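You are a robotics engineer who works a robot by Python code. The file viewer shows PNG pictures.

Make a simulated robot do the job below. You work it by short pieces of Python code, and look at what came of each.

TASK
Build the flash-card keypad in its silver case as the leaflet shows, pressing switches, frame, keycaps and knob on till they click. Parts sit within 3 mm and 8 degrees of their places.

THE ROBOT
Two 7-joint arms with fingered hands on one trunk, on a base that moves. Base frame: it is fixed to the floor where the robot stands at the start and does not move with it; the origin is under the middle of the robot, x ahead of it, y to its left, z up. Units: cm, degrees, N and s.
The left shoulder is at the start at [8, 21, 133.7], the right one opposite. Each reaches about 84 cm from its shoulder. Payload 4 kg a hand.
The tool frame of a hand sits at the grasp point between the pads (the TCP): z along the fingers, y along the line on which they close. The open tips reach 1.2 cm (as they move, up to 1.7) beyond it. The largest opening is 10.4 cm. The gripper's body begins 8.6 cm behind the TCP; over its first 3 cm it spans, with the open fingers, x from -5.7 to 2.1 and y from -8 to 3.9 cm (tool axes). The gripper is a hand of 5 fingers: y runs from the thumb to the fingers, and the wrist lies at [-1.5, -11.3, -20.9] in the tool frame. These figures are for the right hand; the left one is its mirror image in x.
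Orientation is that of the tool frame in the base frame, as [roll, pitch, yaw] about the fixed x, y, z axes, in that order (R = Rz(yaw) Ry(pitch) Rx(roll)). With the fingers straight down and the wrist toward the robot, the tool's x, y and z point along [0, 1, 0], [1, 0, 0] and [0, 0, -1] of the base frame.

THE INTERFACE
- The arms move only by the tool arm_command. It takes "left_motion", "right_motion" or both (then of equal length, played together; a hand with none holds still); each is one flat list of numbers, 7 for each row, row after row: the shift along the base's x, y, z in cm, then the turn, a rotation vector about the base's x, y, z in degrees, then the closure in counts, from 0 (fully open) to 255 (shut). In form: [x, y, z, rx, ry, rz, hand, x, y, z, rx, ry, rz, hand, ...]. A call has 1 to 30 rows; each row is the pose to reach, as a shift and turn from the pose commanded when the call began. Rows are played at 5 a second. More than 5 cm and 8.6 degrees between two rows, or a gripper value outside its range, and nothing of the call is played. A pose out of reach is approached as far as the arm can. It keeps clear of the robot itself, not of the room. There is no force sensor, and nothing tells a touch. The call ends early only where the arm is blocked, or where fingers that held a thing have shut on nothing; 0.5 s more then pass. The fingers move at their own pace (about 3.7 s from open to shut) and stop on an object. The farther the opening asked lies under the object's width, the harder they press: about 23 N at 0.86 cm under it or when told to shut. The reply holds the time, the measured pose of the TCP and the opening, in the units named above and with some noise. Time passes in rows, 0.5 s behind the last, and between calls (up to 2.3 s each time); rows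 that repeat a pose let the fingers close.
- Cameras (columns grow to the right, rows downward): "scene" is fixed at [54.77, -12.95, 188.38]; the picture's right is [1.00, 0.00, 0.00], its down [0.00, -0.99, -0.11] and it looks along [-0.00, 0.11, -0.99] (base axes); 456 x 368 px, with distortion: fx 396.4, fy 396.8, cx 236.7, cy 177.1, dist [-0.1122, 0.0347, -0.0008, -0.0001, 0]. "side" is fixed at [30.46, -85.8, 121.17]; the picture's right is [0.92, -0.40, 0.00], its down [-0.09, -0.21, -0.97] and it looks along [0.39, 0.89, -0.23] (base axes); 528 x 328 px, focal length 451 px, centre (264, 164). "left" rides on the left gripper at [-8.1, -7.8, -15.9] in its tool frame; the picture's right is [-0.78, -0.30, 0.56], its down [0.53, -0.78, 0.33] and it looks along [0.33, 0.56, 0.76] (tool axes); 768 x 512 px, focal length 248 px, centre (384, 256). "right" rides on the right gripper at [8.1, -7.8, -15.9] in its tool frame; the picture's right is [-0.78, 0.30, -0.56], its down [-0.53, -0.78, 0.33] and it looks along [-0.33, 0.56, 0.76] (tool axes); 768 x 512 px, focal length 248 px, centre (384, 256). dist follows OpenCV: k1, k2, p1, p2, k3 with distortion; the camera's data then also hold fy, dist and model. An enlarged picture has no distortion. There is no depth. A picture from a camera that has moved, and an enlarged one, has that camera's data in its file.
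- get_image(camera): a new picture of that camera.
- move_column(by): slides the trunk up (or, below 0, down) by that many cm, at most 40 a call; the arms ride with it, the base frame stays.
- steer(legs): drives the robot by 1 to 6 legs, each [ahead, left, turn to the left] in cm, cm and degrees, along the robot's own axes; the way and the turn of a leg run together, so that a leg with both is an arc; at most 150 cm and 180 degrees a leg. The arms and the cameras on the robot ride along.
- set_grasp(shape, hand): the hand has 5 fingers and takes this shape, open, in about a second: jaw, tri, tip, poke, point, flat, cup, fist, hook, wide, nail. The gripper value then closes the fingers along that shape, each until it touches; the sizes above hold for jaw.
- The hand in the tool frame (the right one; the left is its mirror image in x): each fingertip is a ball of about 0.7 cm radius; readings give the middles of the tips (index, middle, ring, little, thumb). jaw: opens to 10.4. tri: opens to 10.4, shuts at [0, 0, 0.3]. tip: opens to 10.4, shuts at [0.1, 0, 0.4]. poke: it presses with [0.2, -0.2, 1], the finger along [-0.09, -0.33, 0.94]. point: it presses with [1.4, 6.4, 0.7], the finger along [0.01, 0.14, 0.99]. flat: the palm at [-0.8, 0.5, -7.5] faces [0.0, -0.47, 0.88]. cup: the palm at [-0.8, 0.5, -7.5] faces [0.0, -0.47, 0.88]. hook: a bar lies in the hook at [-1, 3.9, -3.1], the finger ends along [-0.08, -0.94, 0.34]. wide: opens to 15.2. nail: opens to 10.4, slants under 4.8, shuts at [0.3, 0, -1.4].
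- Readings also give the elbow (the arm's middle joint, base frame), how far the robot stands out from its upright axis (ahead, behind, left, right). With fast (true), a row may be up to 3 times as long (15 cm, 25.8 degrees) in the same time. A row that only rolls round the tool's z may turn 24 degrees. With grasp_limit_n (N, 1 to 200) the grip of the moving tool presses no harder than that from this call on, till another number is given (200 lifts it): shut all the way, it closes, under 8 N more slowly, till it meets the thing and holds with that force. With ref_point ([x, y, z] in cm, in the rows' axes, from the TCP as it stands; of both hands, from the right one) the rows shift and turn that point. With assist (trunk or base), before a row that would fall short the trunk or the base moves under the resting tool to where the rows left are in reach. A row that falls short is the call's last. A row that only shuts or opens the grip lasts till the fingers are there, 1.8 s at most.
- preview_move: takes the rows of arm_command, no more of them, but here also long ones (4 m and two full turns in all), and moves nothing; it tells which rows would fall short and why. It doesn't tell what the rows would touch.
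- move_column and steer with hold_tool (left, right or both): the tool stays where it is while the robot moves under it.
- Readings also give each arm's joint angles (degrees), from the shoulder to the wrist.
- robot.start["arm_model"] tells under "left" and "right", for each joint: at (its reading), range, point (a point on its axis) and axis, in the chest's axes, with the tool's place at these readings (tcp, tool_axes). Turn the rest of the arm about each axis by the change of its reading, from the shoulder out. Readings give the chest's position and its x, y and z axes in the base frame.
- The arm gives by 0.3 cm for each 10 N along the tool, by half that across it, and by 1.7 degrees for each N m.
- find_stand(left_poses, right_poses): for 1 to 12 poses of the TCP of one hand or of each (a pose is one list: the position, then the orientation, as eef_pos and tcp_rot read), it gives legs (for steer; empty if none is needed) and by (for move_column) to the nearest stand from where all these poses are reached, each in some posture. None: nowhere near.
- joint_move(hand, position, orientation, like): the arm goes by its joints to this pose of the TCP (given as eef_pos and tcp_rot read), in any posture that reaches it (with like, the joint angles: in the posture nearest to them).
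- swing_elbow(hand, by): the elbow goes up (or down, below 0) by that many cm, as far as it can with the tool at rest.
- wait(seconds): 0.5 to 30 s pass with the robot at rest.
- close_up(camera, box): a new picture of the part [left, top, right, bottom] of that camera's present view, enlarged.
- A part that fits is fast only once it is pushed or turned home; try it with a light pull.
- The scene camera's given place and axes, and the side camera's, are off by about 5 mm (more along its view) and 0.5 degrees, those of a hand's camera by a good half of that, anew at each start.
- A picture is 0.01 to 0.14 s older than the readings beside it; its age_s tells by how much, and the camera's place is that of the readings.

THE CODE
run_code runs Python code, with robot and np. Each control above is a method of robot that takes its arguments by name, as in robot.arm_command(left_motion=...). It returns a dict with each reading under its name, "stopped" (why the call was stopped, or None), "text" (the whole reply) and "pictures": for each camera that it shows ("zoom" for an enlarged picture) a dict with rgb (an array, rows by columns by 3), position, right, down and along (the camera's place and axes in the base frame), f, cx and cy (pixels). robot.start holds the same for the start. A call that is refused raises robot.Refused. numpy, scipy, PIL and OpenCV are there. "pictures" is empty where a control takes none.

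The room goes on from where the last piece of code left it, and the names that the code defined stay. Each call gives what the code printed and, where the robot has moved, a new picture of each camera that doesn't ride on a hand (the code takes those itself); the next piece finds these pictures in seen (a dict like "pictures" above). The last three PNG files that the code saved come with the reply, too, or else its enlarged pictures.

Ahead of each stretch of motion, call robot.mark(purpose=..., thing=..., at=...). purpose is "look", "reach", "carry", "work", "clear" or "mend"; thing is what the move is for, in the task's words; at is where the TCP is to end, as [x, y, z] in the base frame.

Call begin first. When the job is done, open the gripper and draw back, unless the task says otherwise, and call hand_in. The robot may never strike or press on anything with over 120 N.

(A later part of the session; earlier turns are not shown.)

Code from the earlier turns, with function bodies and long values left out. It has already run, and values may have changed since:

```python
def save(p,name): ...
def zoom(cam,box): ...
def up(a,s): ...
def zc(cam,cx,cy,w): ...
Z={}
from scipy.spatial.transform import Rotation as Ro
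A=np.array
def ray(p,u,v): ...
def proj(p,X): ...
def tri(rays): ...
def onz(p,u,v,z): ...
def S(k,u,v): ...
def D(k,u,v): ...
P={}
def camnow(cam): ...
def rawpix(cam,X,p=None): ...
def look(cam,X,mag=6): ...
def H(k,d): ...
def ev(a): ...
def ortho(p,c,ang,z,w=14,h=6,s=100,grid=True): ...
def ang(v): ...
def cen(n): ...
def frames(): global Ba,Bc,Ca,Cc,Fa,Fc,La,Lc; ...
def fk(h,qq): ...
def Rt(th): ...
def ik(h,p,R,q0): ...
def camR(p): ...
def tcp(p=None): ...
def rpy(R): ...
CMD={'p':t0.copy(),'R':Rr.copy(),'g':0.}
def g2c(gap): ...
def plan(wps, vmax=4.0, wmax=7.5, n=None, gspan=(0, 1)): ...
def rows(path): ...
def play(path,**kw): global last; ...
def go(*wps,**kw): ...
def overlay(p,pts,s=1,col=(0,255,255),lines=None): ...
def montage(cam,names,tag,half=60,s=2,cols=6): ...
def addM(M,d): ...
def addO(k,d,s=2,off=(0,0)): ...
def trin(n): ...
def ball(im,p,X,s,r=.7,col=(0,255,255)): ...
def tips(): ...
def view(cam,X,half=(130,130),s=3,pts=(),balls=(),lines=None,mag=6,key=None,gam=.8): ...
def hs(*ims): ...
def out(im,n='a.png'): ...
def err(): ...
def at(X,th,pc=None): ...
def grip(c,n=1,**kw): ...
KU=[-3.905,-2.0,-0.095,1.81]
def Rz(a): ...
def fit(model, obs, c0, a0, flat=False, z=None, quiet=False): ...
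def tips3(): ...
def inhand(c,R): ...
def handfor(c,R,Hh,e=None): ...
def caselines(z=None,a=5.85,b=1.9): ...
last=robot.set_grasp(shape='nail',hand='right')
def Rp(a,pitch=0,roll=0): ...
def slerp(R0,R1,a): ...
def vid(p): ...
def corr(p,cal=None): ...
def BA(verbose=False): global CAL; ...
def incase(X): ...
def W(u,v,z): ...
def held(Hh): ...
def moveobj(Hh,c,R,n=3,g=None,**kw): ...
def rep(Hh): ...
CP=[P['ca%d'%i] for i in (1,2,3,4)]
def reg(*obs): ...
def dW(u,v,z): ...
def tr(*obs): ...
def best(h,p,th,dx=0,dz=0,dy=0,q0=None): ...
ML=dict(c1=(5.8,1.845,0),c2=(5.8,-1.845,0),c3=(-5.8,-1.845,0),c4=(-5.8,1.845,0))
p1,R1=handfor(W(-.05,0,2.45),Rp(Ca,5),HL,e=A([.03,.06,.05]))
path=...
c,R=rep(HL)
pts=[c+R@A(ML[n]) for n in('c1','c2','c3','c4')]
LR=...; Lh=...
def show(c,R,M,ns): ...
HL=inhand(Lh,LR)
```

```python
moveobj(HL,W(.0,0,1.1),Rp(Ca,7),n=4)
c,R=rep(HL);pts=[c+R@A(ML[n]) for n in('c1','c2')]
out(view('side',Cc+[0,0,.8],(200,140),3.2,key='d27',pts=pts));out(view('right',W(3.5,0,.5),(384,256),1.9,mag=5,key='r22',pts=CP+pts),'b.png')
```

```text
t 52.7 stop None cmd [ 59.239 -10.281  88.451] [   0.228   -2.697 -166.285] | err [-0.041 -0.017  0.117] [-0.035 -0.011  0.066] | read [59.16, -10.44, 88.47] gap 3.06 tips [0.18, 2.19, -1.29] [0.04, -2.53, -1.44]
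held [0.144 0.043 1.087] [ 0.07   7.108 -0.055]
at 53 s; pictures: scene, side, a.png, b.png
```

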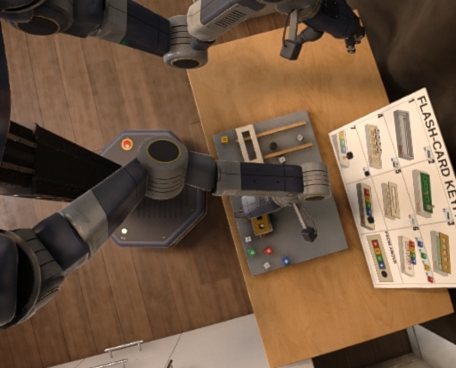

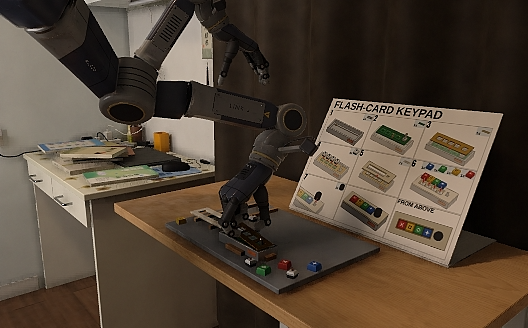

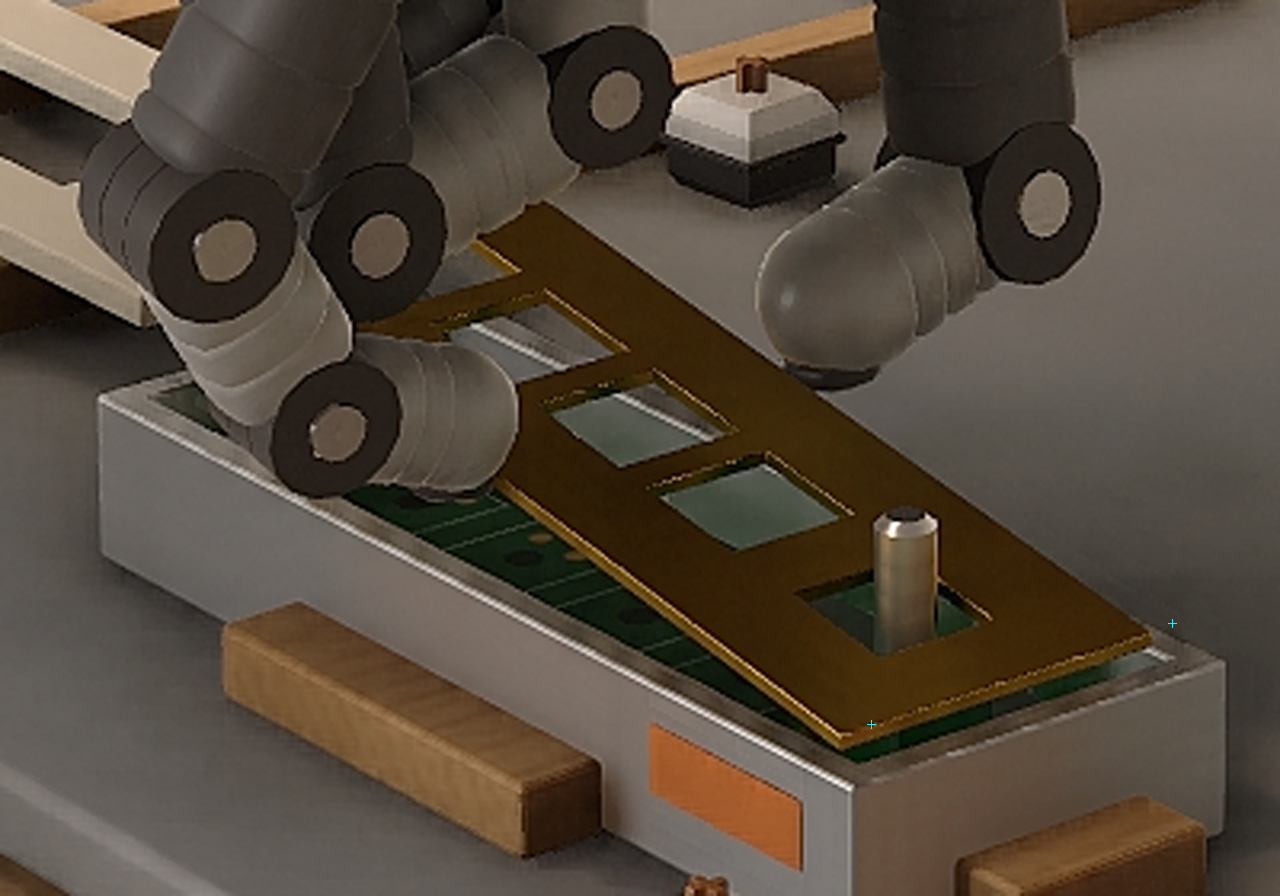

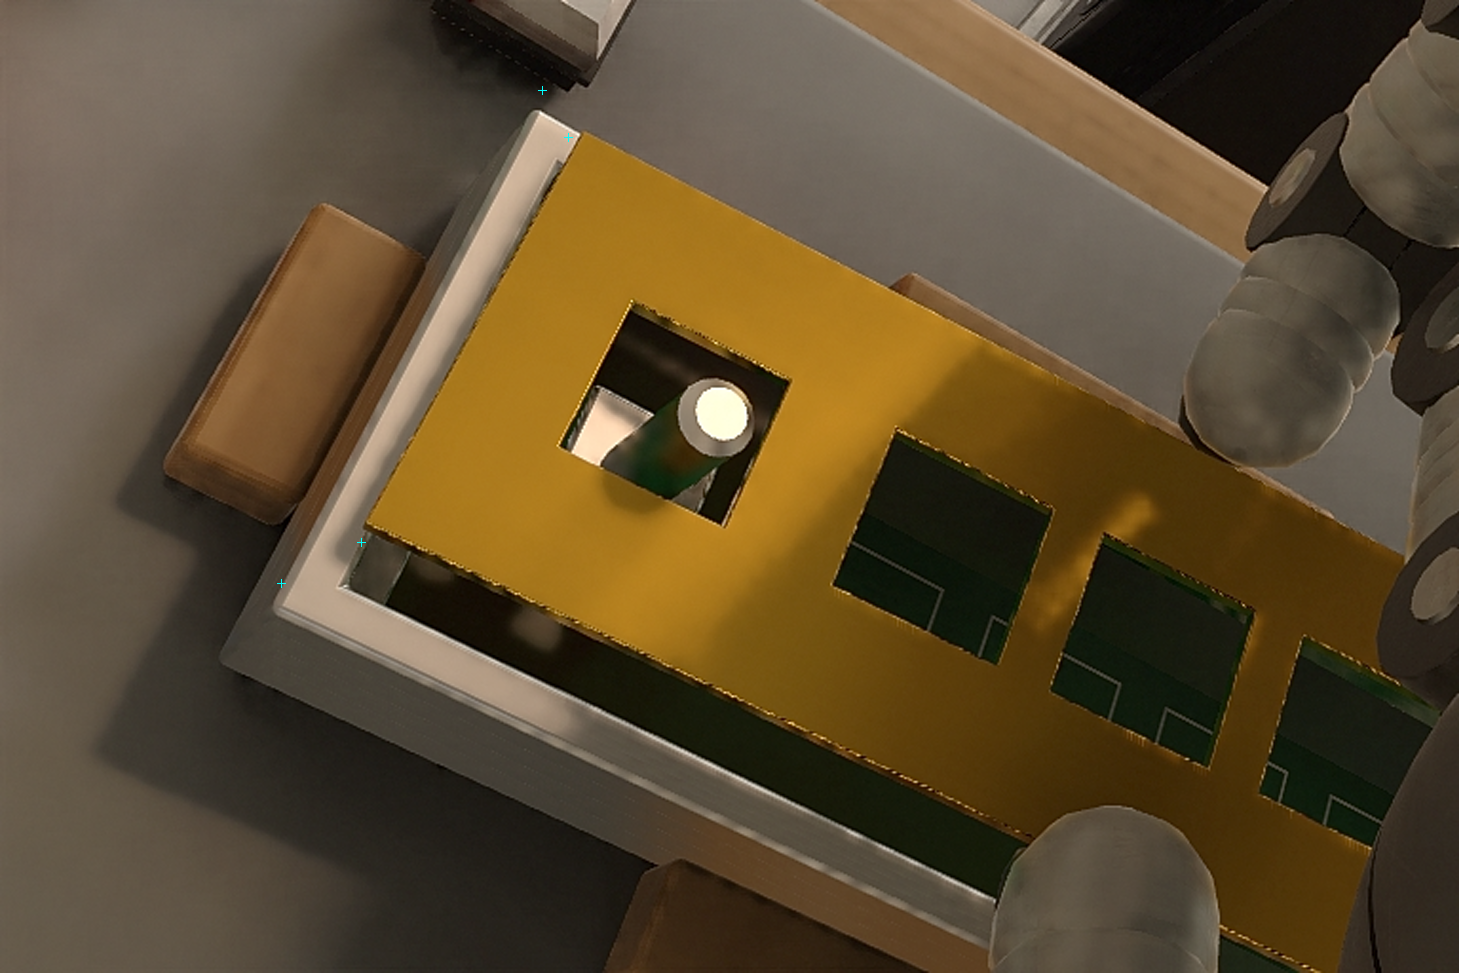

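```python
reg(('r22',1.9,0,dict(ca3=(272,610),ca4=(538,108),shaftC=(722,413))))
Lh,LR=fit(ML,[('d27',3.2,0,dict(c1=(1153,634),c2=(844,738),a4_=(994,618),b4_=(886,655),c4_=(793,591),a3_=(854,515),b3_=(738,550),c3_=(646,487),d3_=(766,451),a2_=(738,431),b2_=(621,467),d2_=(652,369))),('r22',1.9,0,dict(c1=(365,524),c2=(584,131),a4_=(558,445),b4_=(632,299),c4_=(794,378),d4_=(726,527),a3_=(831,585),b3_=(896,427),c3_=(1056,508),d3_=(1000,666),a2_=(1049,691),b2_=(1103,532),c2_=(1258,609),d2_=(1210,769)))],W(0,0,1.1),Ca)
show(Lh,LR,ML,['c1','c2','c3','c4']);HL=inhand(Lh,LR);print(HL[0])
```

```text
reg [ 0.021 -0.132  0.083  0.059  0.015  0.017] [ 0.6 -1.  -0.5  0.4 -0.1  0.3]
fit [ 59.209 -10.432  89.235   0.769   7.711 -75.496] sd [0.009 0.006 0.013 0.458 0.22  0.138] res [-0.1 -0.7 -0.5 -1.2  0.9  0.2 -2.1  0.5 -0.5  0.2  0.3 -0.5 -1.7  0.4 -0.7 -0.3 -0.2 -0.6  0.5 -0.2 -0.9 -0.   0.3 -0.3  0.1 -0.5 -0.8 -0.3 -0.8  1.  -0.1
 -0.1 -0.4  0.5 -0.3  1.  -0.4  0.1 -0.1 -0.1  0.1 -0.3 -0.4  0.4 -0.4 -0.1  0.  -0.5 -0.2 -0.3 -0.1  0.1]
centre [ 0.165 -0.097  1.15 ] [ 0.769  7.711 -1.716]
c1 [5.968 1.574 0.396]
c2 [ 5.851 -2.113  0.347]
c3 [-5.639 -1.769  1.904]
c4 [-5.522  1.919  1.953]
[ 0.164  0.019 -0.659]
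at 53 s; pictures: none, as the robot has not moved
```

```python
moveobj(HL,W(-.02,0,1.03),Rp(Ca-.1,7.2,.3),n=2)
out(view('side',Cc+[0,0,.8],(200,140),3.2,key='d28'));out(view('right',W(3.5,0,.5),(384,256),1.9,mag=5,key='r23'),'b.png')
```

```text
t 53.6 stop None cmd [ 59.274 -10.084  88.33 ] [  -0.23    -3.214 -164.585] | err [0.049 0.018 0.172] [0.016 0.018 0.188] | read [59.09, -10.13, 88.29] gap 3.06 tips [0.18, 2.19, -1.29] [0.04, -2.53, -1.44]
at 54 s; pictures: scene, side, a.png, b.png
```

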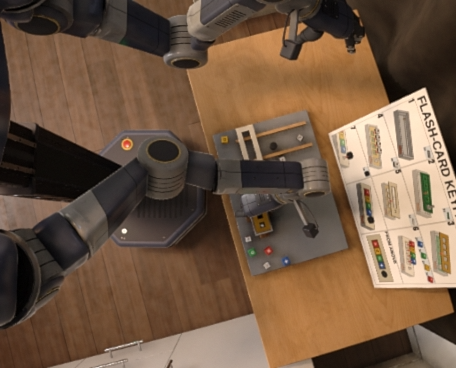

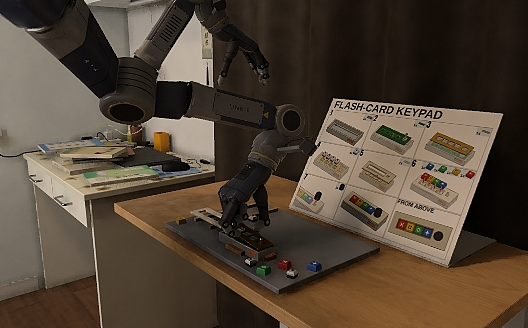

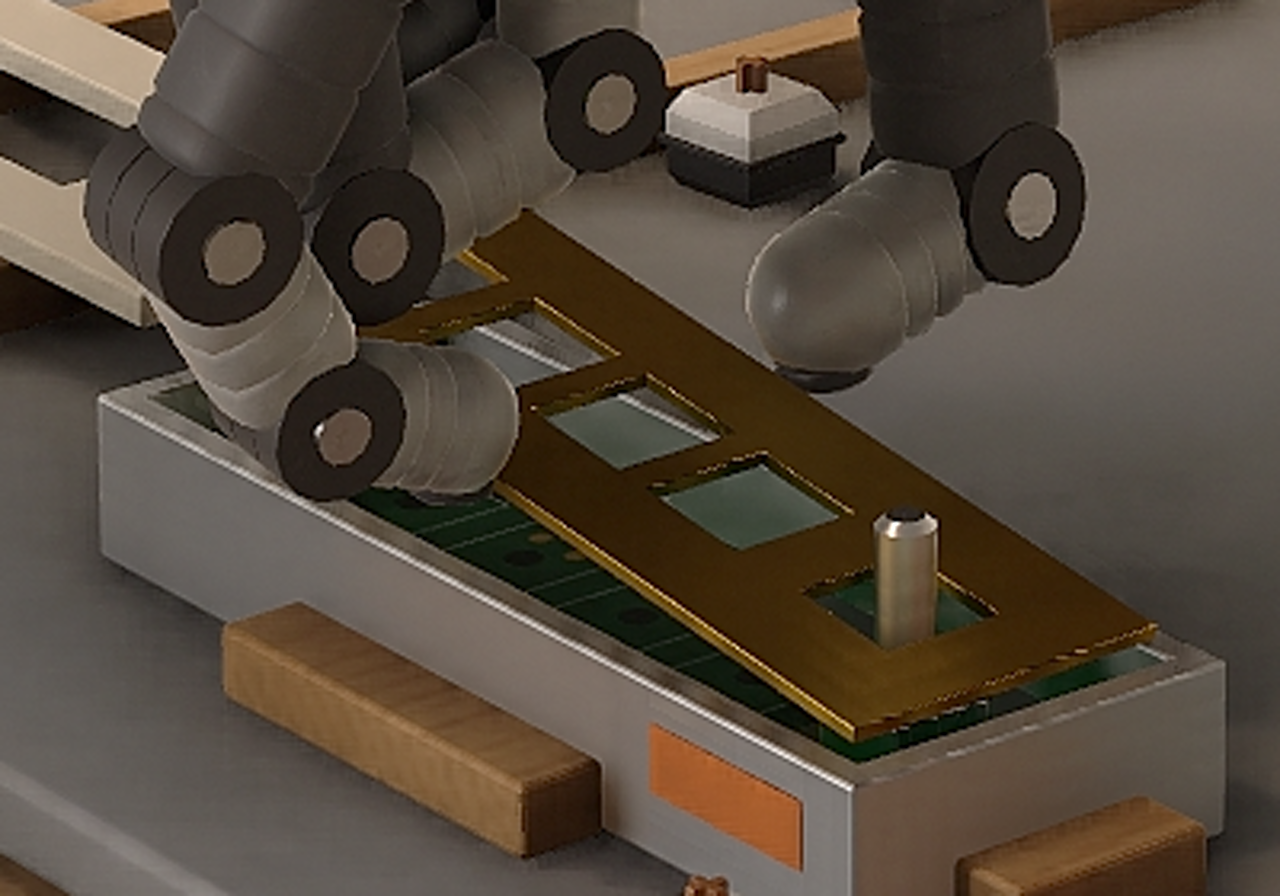

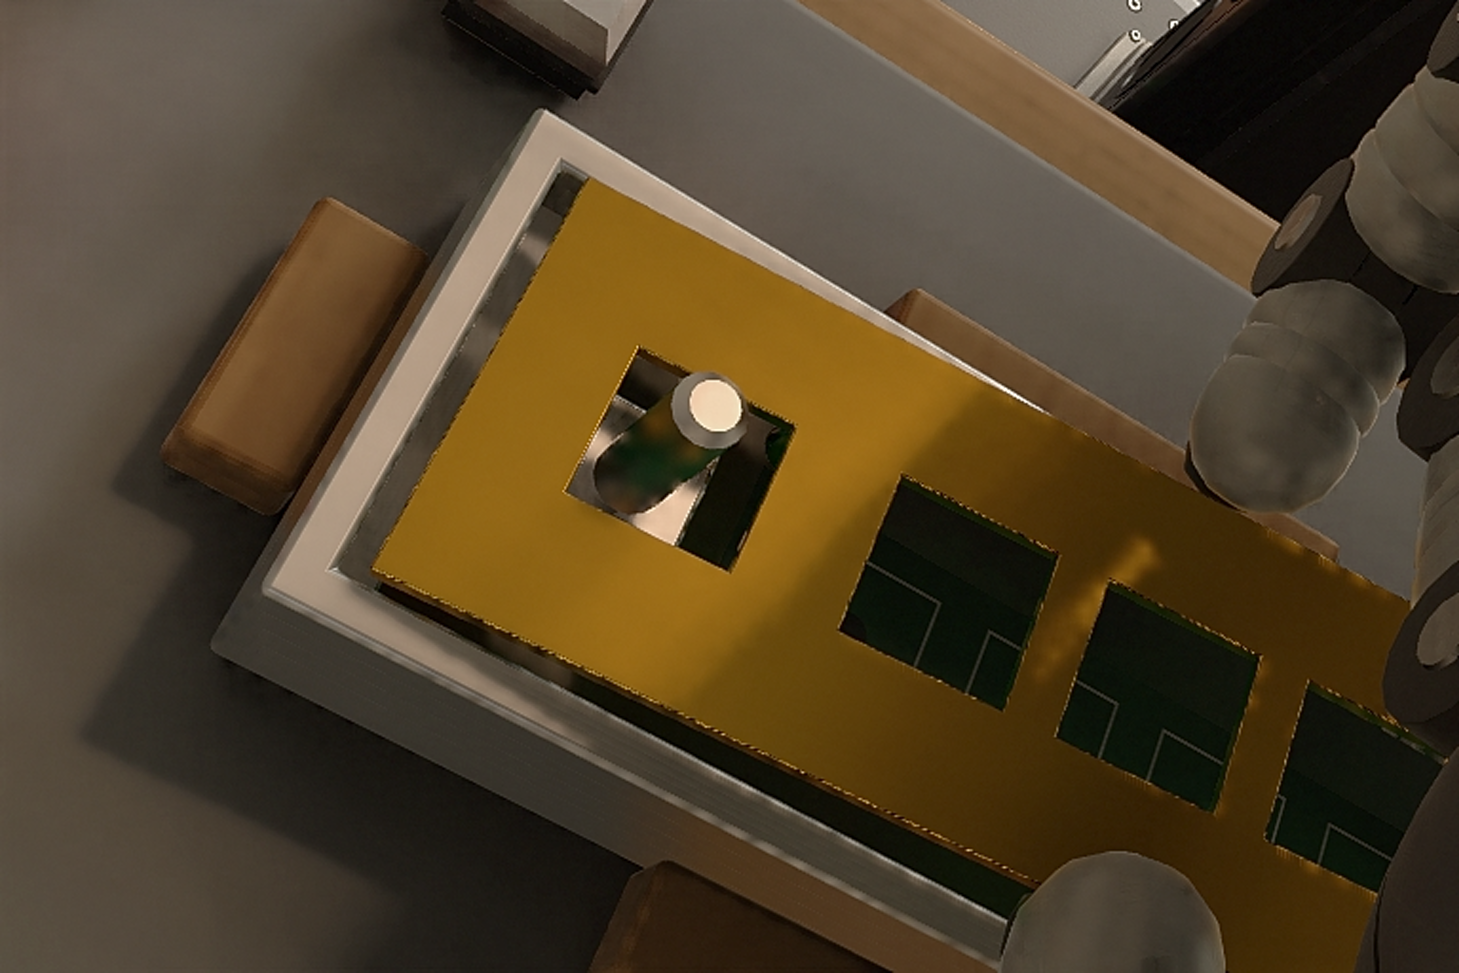

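```python
reg(('r23',1.9,0,dict(ca3=(261,591),ca4=(542,105),shaftC=(716,405))))
Lh,LR=fit(ML,[('d28',3.2,0,dict(c1=(1160,624),c2=(856,730),a4_=(999,612),c4_=(801,590),a3_=(854,513),b3_=(740,550),c3_=(645,487),d3_=(764,451),a2_=(733,433),b2_=(619,470),d2_=(646,373))),('r23',1.9,0,dict(c1=(372,569),c2=(590,176),a4_=(564,491),b4_=(638,344),c4_=(799,424),d4_=(732,573),a3_=(837,630),b3_=(902,473),c3_=(1061,553),d3_=(1005,712),a2_=(1054,736),b2_=(1108,577),c2_=(1263,655),d2_=(1215,814)))],W(0,0,1.1),Ca)
show(Lh,LR,ML,['c1','c2','c3','c4']);HL=inhand(Lh,LR);print(HL[0])
q=corr(Z['r23']);print([incase(onz(q,u/1.9,v/1.9,Cc[2])) for u,v in((332,569),(562,160))])
q=corr(Z['r18']);print([incase(onz(q,u/2.2,v/2.2,Cc[2])) for u,v in((155,546),(422,73))])
```

```text
reg [ 0.058 -0.112  0.143  0.033  0.047  0.028] [ 0.7 -1.8 -0.2  1.2 -0.4  0.4]
fit [ 59.276 -10.128  89.087   0.548   7.211 -73.845] sd [0.009 0.006 0.013 0.462 0.227 0.142] res [-1.2 -0.3 -0.4 -0.9  0.6  0.1 -1.7 -0.5 -0.  -0.6 -1.6 -0.  -0.6 -0.  -0.8 -0.5  0.5 -0.5 -0.9 -0.4 -0.3 -0.5  0.1 -0.7 -0.7  0.3 -0.7  0.7 -0.   0.2 -0.3
  0.4 -0.5  0.7 -0.6  0.2 -0.4 -0.2 -0.   0.  -0.5  0.1 -0.6 -0.  -0.2 -0.2 -0.6 -0.4 -0.4  0.1]
centre [-0.109  0.052  1.002] [ 0.548  7.211 -0.064]
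c1 [5.65  1.89  0.291]
c2 [ 5.641 -1.799  0.256]
c3 [-5.867 -1.787  1.712]
c4 [-5.858  1.903  1.747]
[ 0.079  0.064 -0.581]
[array([5.861, 1.934, 0.   ]), array([ 5.861, -1.961,  0.   ])]
[array([-5.861, -1.874,  0.   ]), array([-5.837,  1.93 ,  0.   ])]
at 54 s; pictures: none, as the robot has not moved
```

```python
def objwp(Hh,c,R,g=None):
    c0,R0=held(Hh);dR=R@R0.T;t,_=tcp();return (CMD['p']+(A(c)+dR@(t-c0)-t),dR@CMD['R'],CMD['g'] if g is None else g)
play([objwp(HL,W(-.09,0,.92),Rp(Ca,7.2,.4)),objwp(HL,W(-.07,0,.68),Rp(Ca,7,.4)),objwp(HL,W(0,0,.4),Rp(Ca,6,.4)),objwp(HL,W(.02,0,.16),Rp(Ca,5,.4))])
out(view('side',Cc+[0,0,.8],(200,140),3.2,key='d29'));out(view('right',W(3.5,0,.5),(384,256),1.9,mag=5,key='r24'),'b.png')
```

```text
t 55.0 stop None cmd [ 59.265 -10.244  87.487] [  -0.35    -5.427 -164.496] | err [ 0.016 -0.069 -0.041] [ 0.071  0.197 -0.019] | read [59.07, -10.39, 87.51] gap 3.06 tips [0.18, 2.19, -1.29] [0.04, -2.53, -1.44]
at 55 s; pictures: scene, side, a.png, b.png
```

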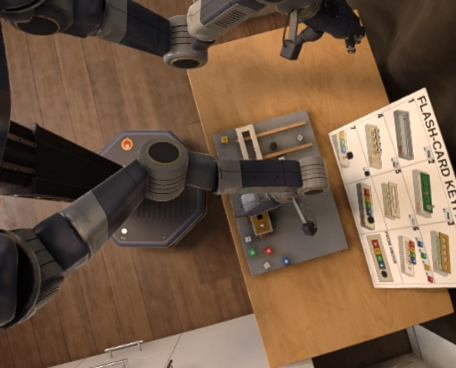

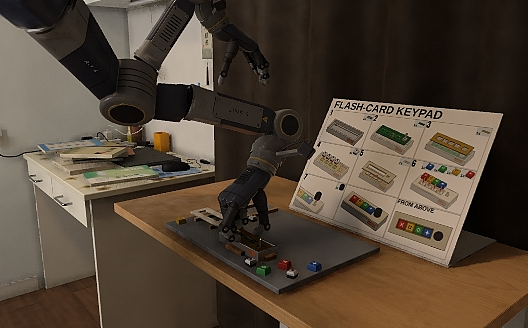

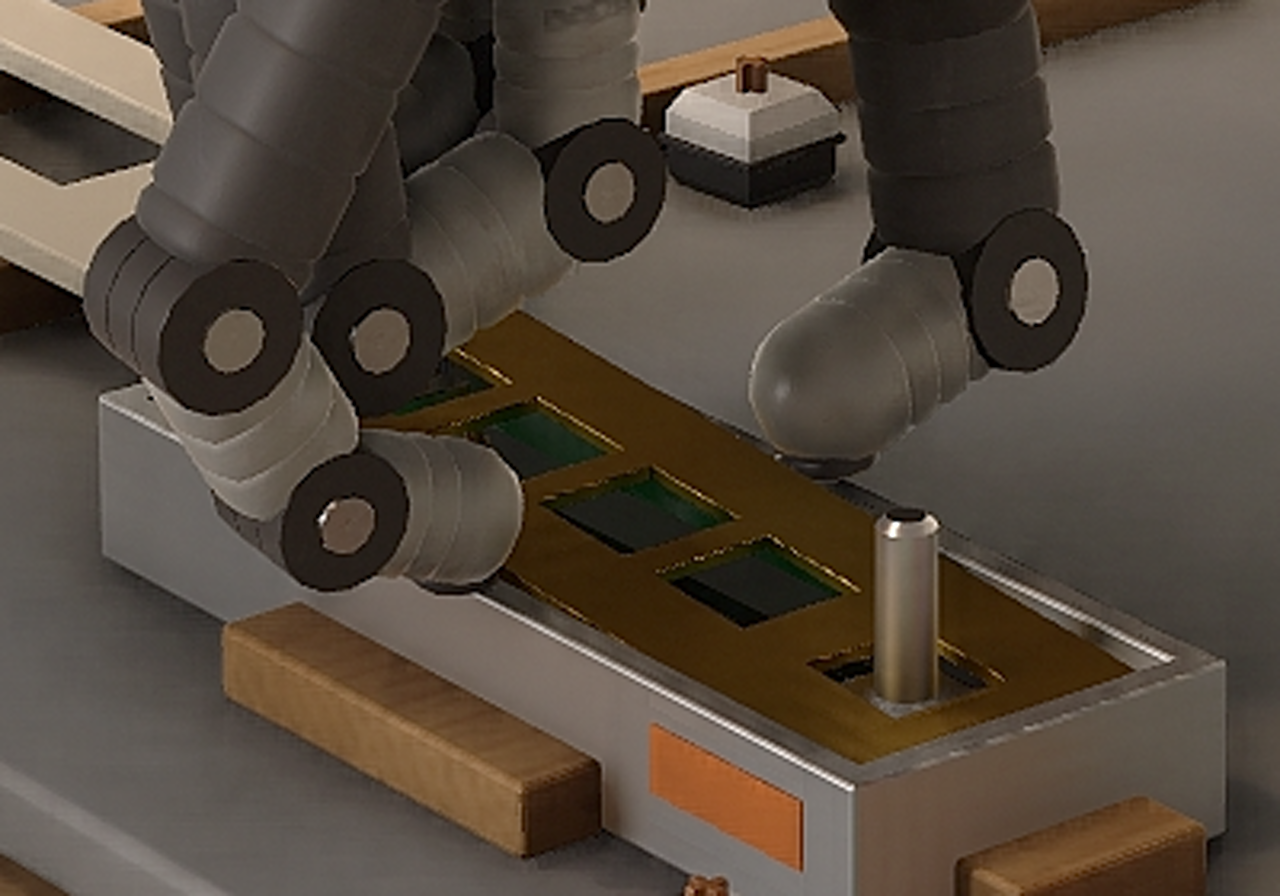

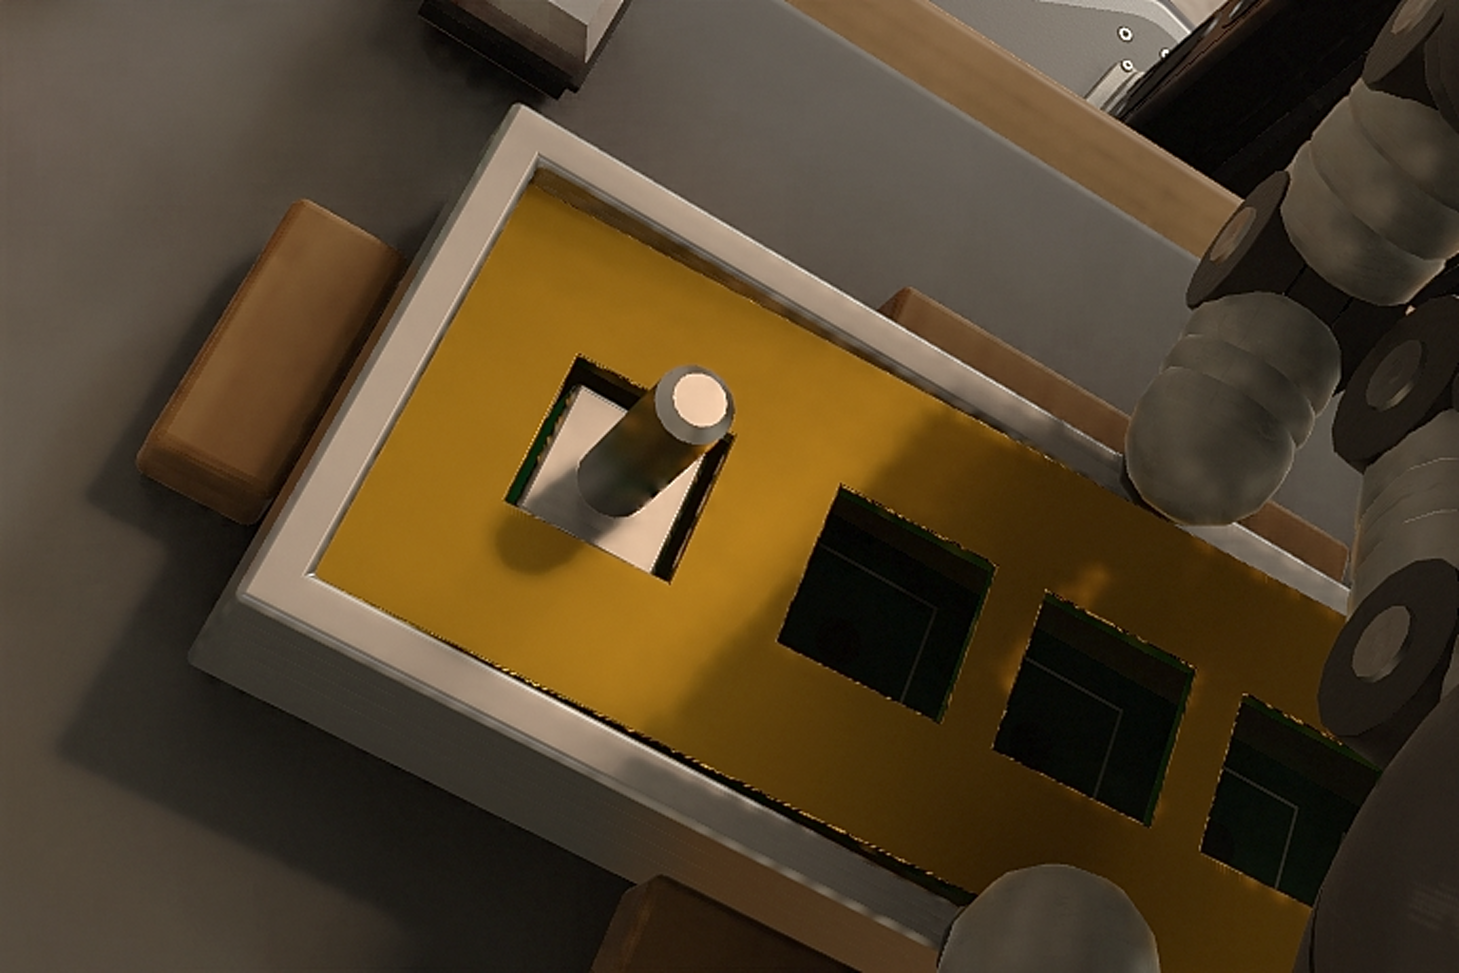

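```python
reg(('r24',1.9,0,dict(ca3=(236,598),ca4=(518,100),shaftC=(699,399))))
Lh,LR=fit(ML,[('d29',3.2,0,dict(a4_=(1005,681),c4_=(806,663),a3_=(859,592),b3_=(745,630),c3_=(652,571),d3_=(771,534),a2_=(738,519),b2_=(625,556),d2_=(652,463))),('r24',1.9,0,dict(a4_=(503,500),b4_=(577,353),c4_=(737,433),d4_=(670,583),a3_=(776,639),b3_=(841,483),c3_=(1000,565),d3_=(942,724),a2_=(991,747),b2_=(1046,588),c2_=(1198,666),d2_=(1151,827)))],W(0,0,.2),Ca)
show(Lh,LR,ML,['c1','c2','c3','c4']);HL=inhand(Lh,LR)
e=incase(Lh)
if abs(e[0])<.1 and abs(e[1])<.1 and abs(ang(LR[:,0])-Ca)<.8:
    p,R,_=objwp(HL,W(.03,0,e[2]-.1),Rz(Ca-ang(LR[:,0]))@LR)
    play([(p,R,255.),(p,R,255.),(p,R,g2c(3.9)),(p,R,g2c(3.9))])
    pts=[W(m[0],m[1],-.56) for m in ML.values()]
    out(hs(view('side',Cc,(200,130),2.2,key='d30',pts=pts),view('right',W(2.5,0,0),(330,230),1.5,mag=4,key='r25')))
```

```text
reg [ 0.138 -0.107  0.087  0.037  0.071  0.027] [ 0.2 -1.3 -0.2  0.5  0.4  0.5]
fit [ 59.263 -10.301  88.212   0.657   4.108 -73.986] sd [0.009 0.007 0.014 0.685 0.316 0.197] res [ 0.8 -0.2 -1.3  0.2  0.3 -0.9 -1.3 -0.4 -1.   0.3 -1.1 -0.2  0.8 -0.5 -1.  -0.1 -0.4  0.1 -1.1  0.  -0.3 -0.8 -0.   0.1 -0.3  0.4 -0.7  0.6 -0.5 -0.4 -0.2
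 -0.3  0.   0.1 -0.1  0.4 -0.1  0.   0.3  0.4  0.2  0.3]
centre [ 0.054 -0.01   0.127] [ 0.657  4.108 -0.206]
c1 [ 5.847  1.814 -0.268]
c2 [ 5.831 -1.875 -0.31 ]
c3 [-5.739 -1.834  0.521]
c4 [-5.723  1.856  0.563]
t 56.8 stop None cmd [ 59.267 -10.218  87.387] [  -0.35    -5.427 -164.29 ] | err [ 0.04  -0.061  0.013] [ 0.137  0.223 -0.237] | read [59.1, -10.36, 87.46] gap 4.01 tips [0.1, 2.69, -1.25] [0.06, -2.87, -1.49]
at 57 s; pictures: scene, side, a.png
```

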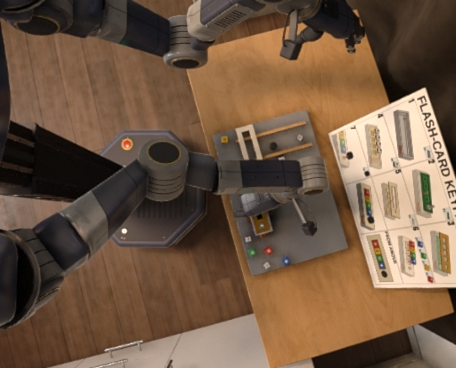

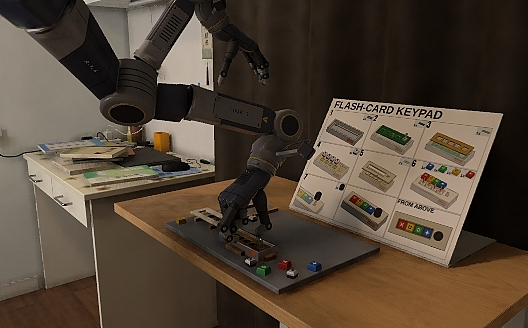

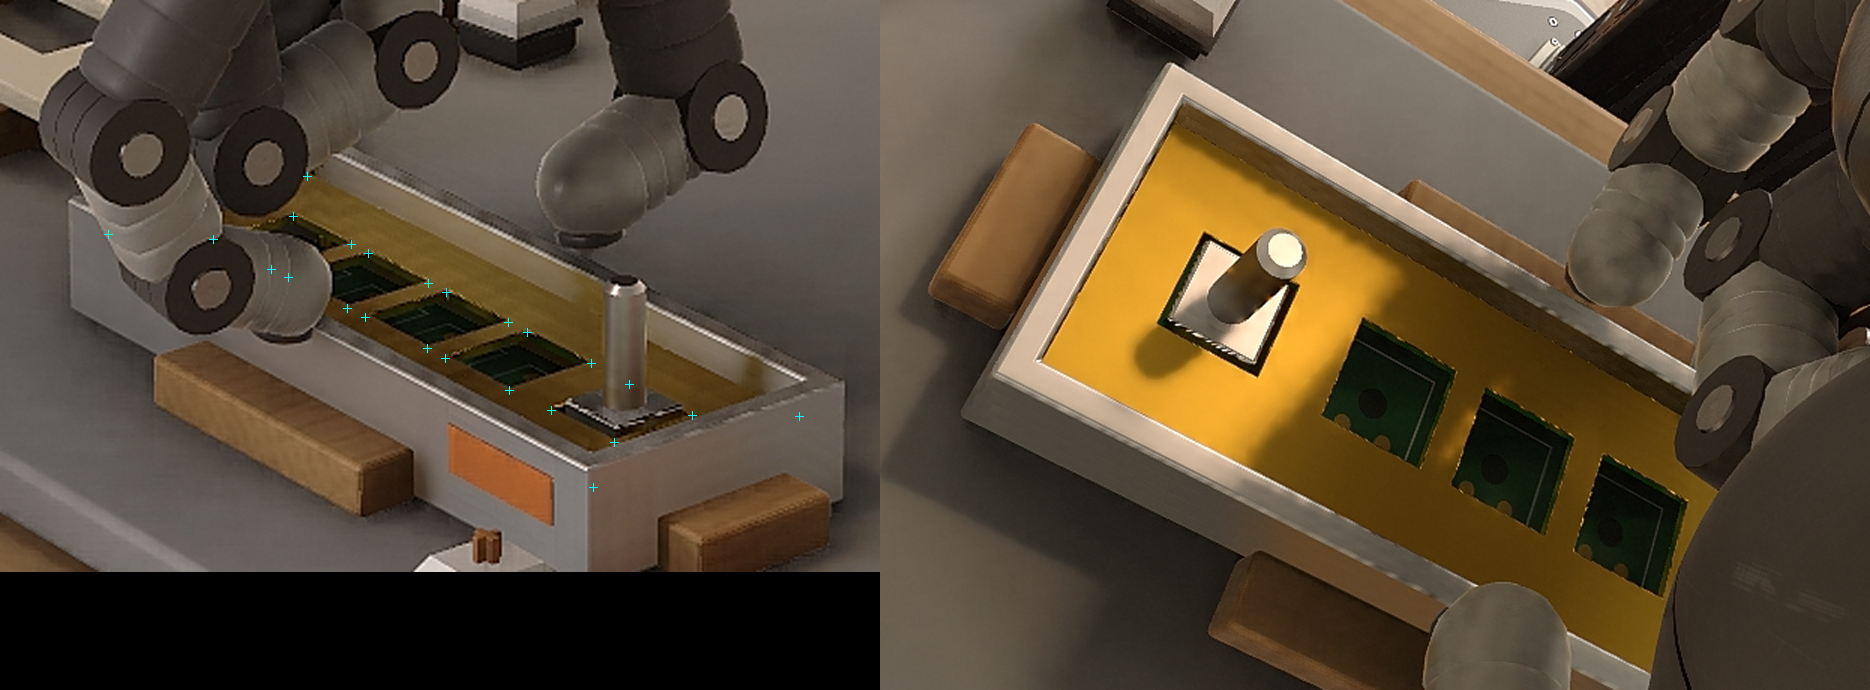

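```python
Z['s10']=look('scene',[61.5,-21,87]);MATZ=Cc[2]-1.8
out(ortho(Z['s10'],[61,-21],0,MATZ+.8,14,11,100))
ts=[]
for n,k in(('swA','s2'),('swB','s2'),('yel','s1'),('knob','s1')): ts.append(ortho(Z[k],P[n],0,MATZ+.8,3.4,3.4,100))
out(hs(*ts),'b.png')
for n in['swA','swB','swC','swD','yel','red','grn','blu','knob']: print(n,P[n],incase(P[n]))
```

```text
swA [65.633  2.642 87.819] [-10.595   9.722  -0.266]
swB [70.353  8.496 87.826] [-14.897  15.89   -0.259]
swC [ 57.015 -17.712  87.827] [ 6.542 -4.238 -0.258]
swD [ 61.773 -24.353  87.822] [14.248 -1.524 -0.263]
yel [50.701  7.825 87.379] [-19.742  -3.168  -0.706]
red [ 62.15  -20.642  87.377] [10.79  -0.125 -0.708]
grn [ 58.034 -21.094  87.375] [10.074 -4.204 -0.71 ]
blu [ 66.567 -23.249  87.382] [14.527  3.387 -0.704]
knob [63.309  6.244 87.818] [-14.703   8.497  -0.267]
at 57 s; pictures: a.png, b.png
```

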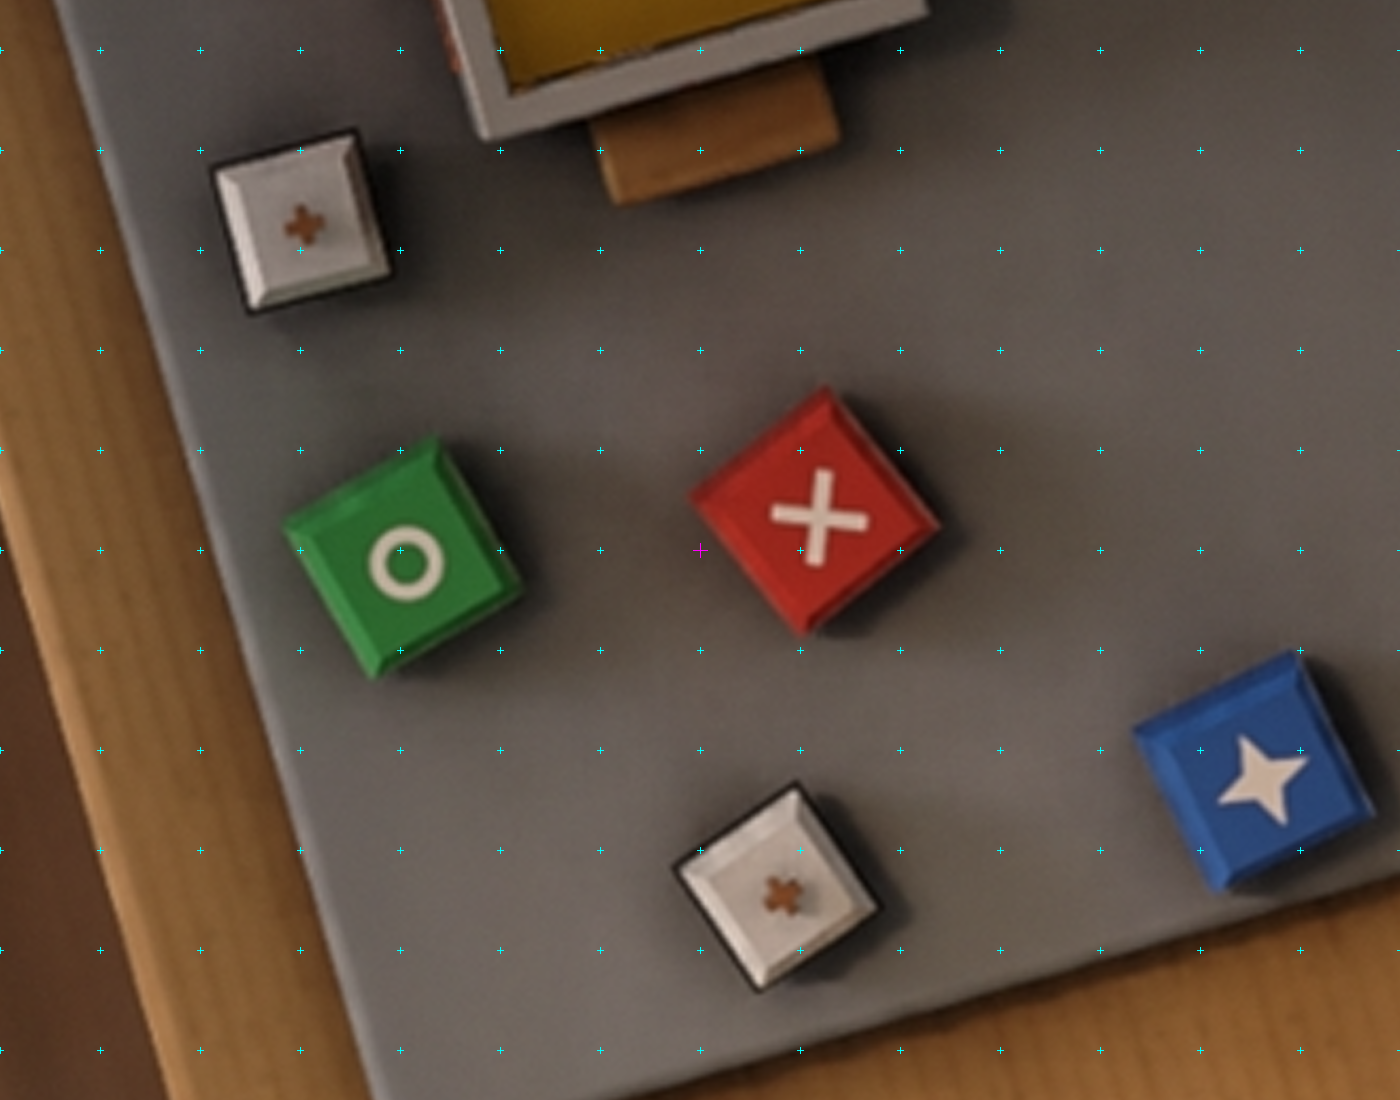

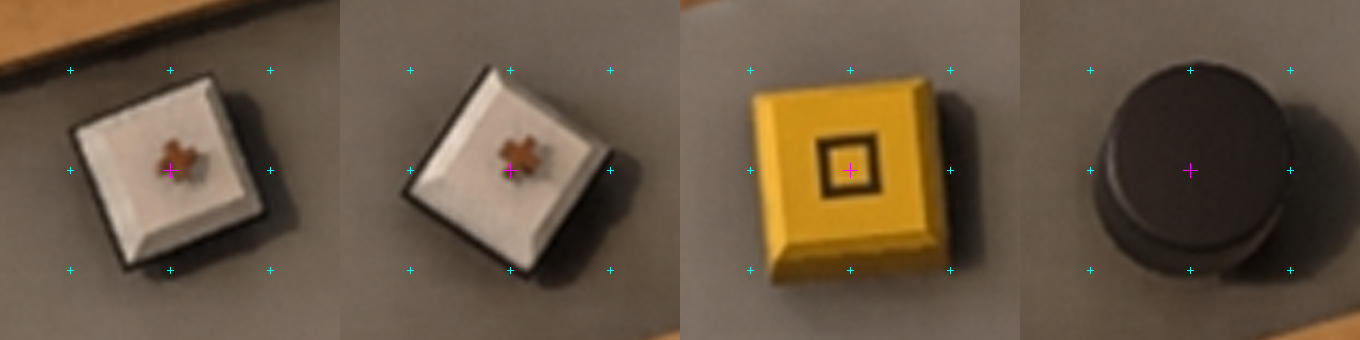

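```python
ANG=dict(swA=21.9,swB=55.5,swC=14.8-90,swD=34.7,grn=30.5,red=39.3,blu=26.7,yel=5.8)
E0=A([.03,.05,.07]);PC=A([0.03,-0.06,0.41])
def cmdfor(X,th,pc=None):
    R=Rt(th) if np.isscalar(th) else th;return A(X)-R@(PC if pc is None else A(pc))-E0
def shape(s):
    global last
    last=robot.set_grasp(shape=s,hand='right');CMD['g']=0.;print(last['right_fingertips'],last['right_finger_gap'])
robot.mark(purpose='clear',thing='switch plate',at=list(CMD['p']+[0,0,3.6]))
go((CMD['p']+[0,0,3.6],-152,None),n=3)
n='swC';th=ANG[n];g=cmdfor([P[n][0],P[n][1],MATZ+1.02],th)
robot.mark(purpose='reach',thing='switch',at=list(g));shape('tip')
go((g+[.2,.8,3.2],th-5,g2c(2.1)),(g+[0,0,1.5],th,g2c(2.0)),vmax=1.2,wmax=6.5)
MS=dict(st=(0,0,1.54),**{'t%d'%i:(.525*a,.525*b,1.18) for i,(a,b) in enumerate(((1,1),(-1,1),(-1,-1),(1,-1)))},**{'s%d'%i:(.69*a,.69*b,.88) for i,(a,b) in enumerate(((1,1),(-1,1),(-1,-1),(1,-1)))})
def partpts(n,M): return [A([P[n][0],P[n][1],MATZ])+Rz(ANG[n])@A(m) for m in M.values()]
def duo(X,pts=(),balls=(),k=('dx','rx'),name='a.png'):
    out(hs(view('side',X,(90,80),4,pts=pts,balls=balls,key=k[0]),view('right',X,(230,213),1.5,pts=pts,balls=balls,key=k[1])),name)
duo(P[n],partpts(n,MS),tips())
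```

```text
t 57.9 stop None cmd [ 59.267 -10.218  90.987] [   0.    0. -152.] | err [0.057 0.17  0.084] [0.122 0.334 0.033] | read [59.2, -10.28, 90.92] gap 3.98 tips [0.1, 2.69, -1.25] [0.18, -2.76, -1.52]
[[-0.03, 5.85, 0.22], [-0.88, -0.43, -4.68], [-2.43, -0.78, -5.5], [-3.61, -0.82, -6.18], [0.13, -5.81, 0.25]] 10.13
t 62.9 stop None cmd [ 56.971 -17.827  89.145] [  0.    0.  -75.2] | err [-0.018 -0.026  0.118] [-0.088  0.153  0.277] | read [57.06, -17.85, 89.13] gap 1.94 tips [-0.02, 1.69, 0.42] [-0.07, -1.8, 0.32]
at 63 s; pictures: scene, side, a.png
```

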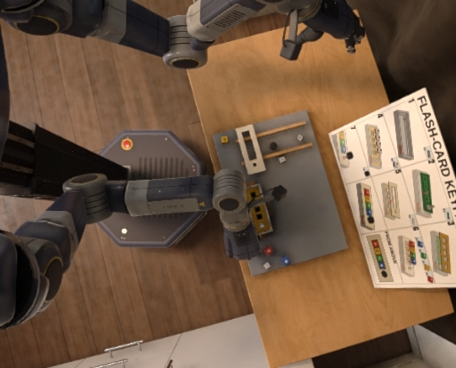

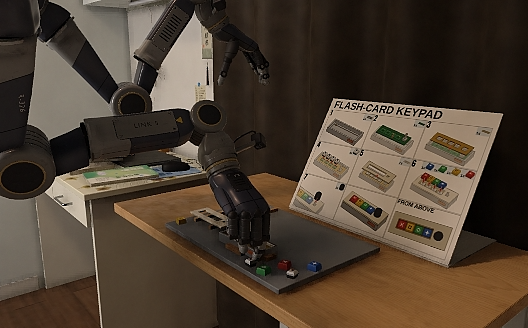

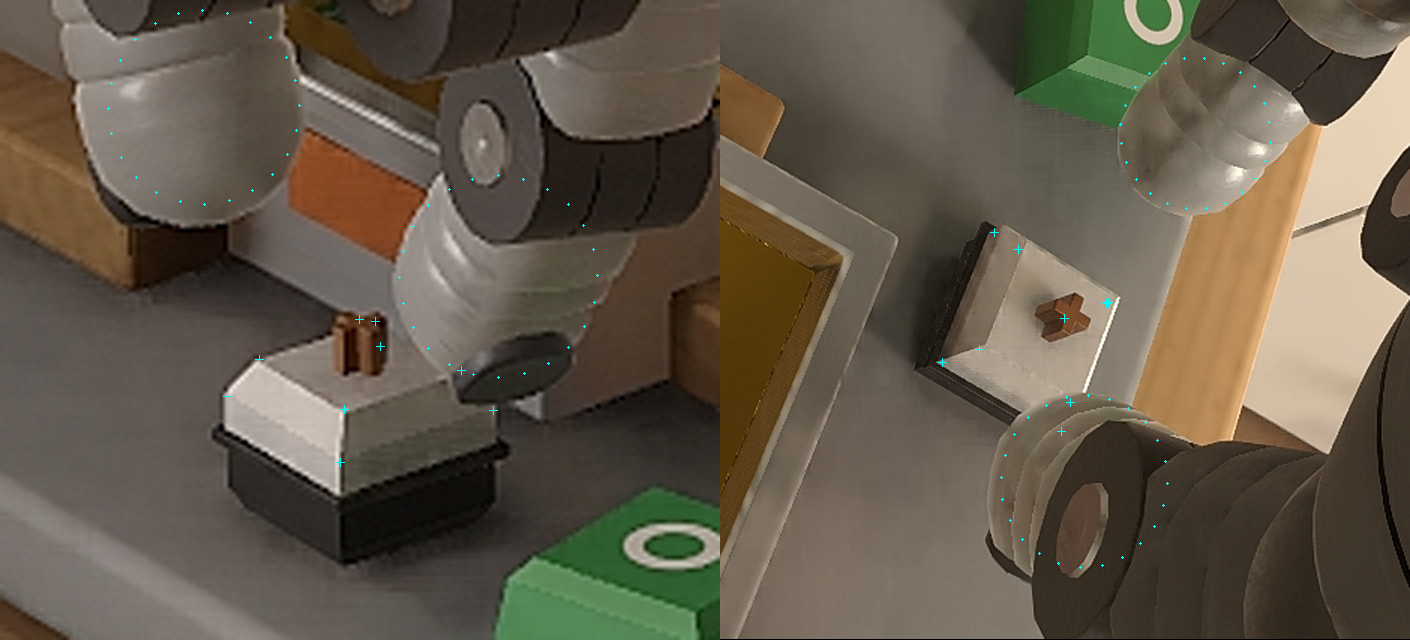

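```python
def pick(g,lim=5):
    R=CMD['R'];c=CMD['g'];p=CMD['p']
    return play([(p+(g-p)*.45,R,c),(p+(g-p)*.85,R,c),(g,R,c),(g,R,255.),(g,R,255.)],grasp_limit_n=lim)
E0=A([.03,.05,.02]);g=cmdfor([P[n][0],P[n][1],MATZ+1.02],th)
pick(g);duo(P[n],partpts(n,MS))
```

```text
t 65.0 stop None cmd [ 56.971 -17.827  87.695] [  0.    0.  -75.2] | err [-0.078  0.033 -0.005] [-0.071  0.219  0.387] | read [56.95, -17.79, 87.57] gap 0.95 tips [0.1, 1.16, 0.43] [0.01, -1.25, 0.27]
at 65 s; pictures: scene, side, a.png
```

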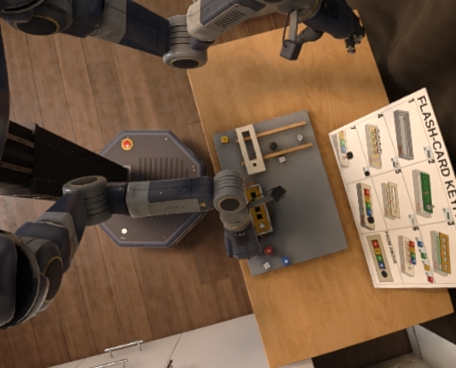

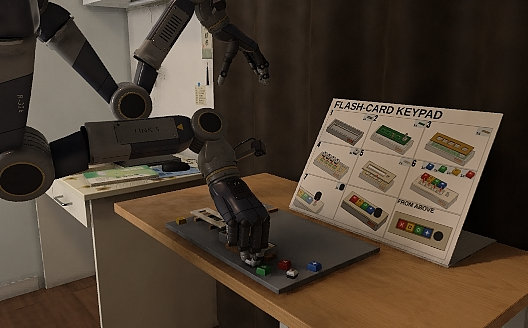

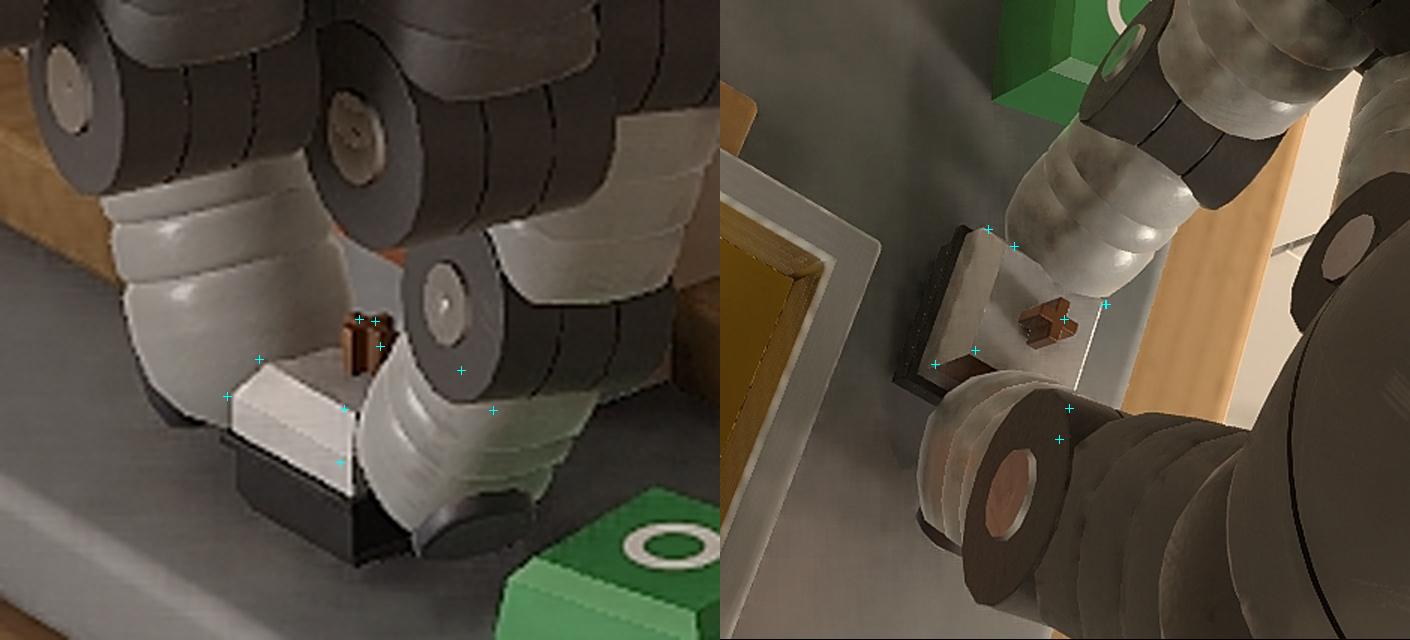

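```python
TH=Ca+90-.25
HSW=A([.05,-.02,1.43])
g1=cmdfor(W(KU[3],0,0.05),TH,HSW)
robot.mark(purpose='carry',thing='switch',at=list(g1-[0,0,.6]))
go((CMD['p']+[0,0,1.3],None,None),(CMD['p']+[-.3,1.2,2.9],th+15,None),(g1+[-.3,-.2,1.4],TH-8,None),(g1,TH,None),vmax=1.0,wmax=7)
def holepts(i): return [W(*ML['%s%d_'%(a,i)][:2],-.56) for a in 'abcd']
def duo2(X,pts=(),k=('dx','rx'),name='a.png',ref=None):
    ref=W(-6.2,0,0) if ref is None else ref
    out(hs(view('side',X,(90,80),4,pts=pts,key=k[0]),view('right',X,(230,213),1.5,pts=pts,key=k[1]),view('right',ref,(170,213),1.5,pts=CP,key=k[1]+'c')),name)
duo2(W(KU[3],0,.4),holepts(2)+holepts(3))
```

```text
t 68.8 stop None cmd [ 59.765 -12.077  89.545] [ 0.     0.    15.969] | err [0.041 0.003 0.082] [ 0.127 -0.111  0.219] | read [59.7, -12.11, 89.56] gap 0.92 tips [0.1, 1.16, 0.43] [0.01, -1.25, 0.27]
at 69 s; pictures: scene, side, a.png
```

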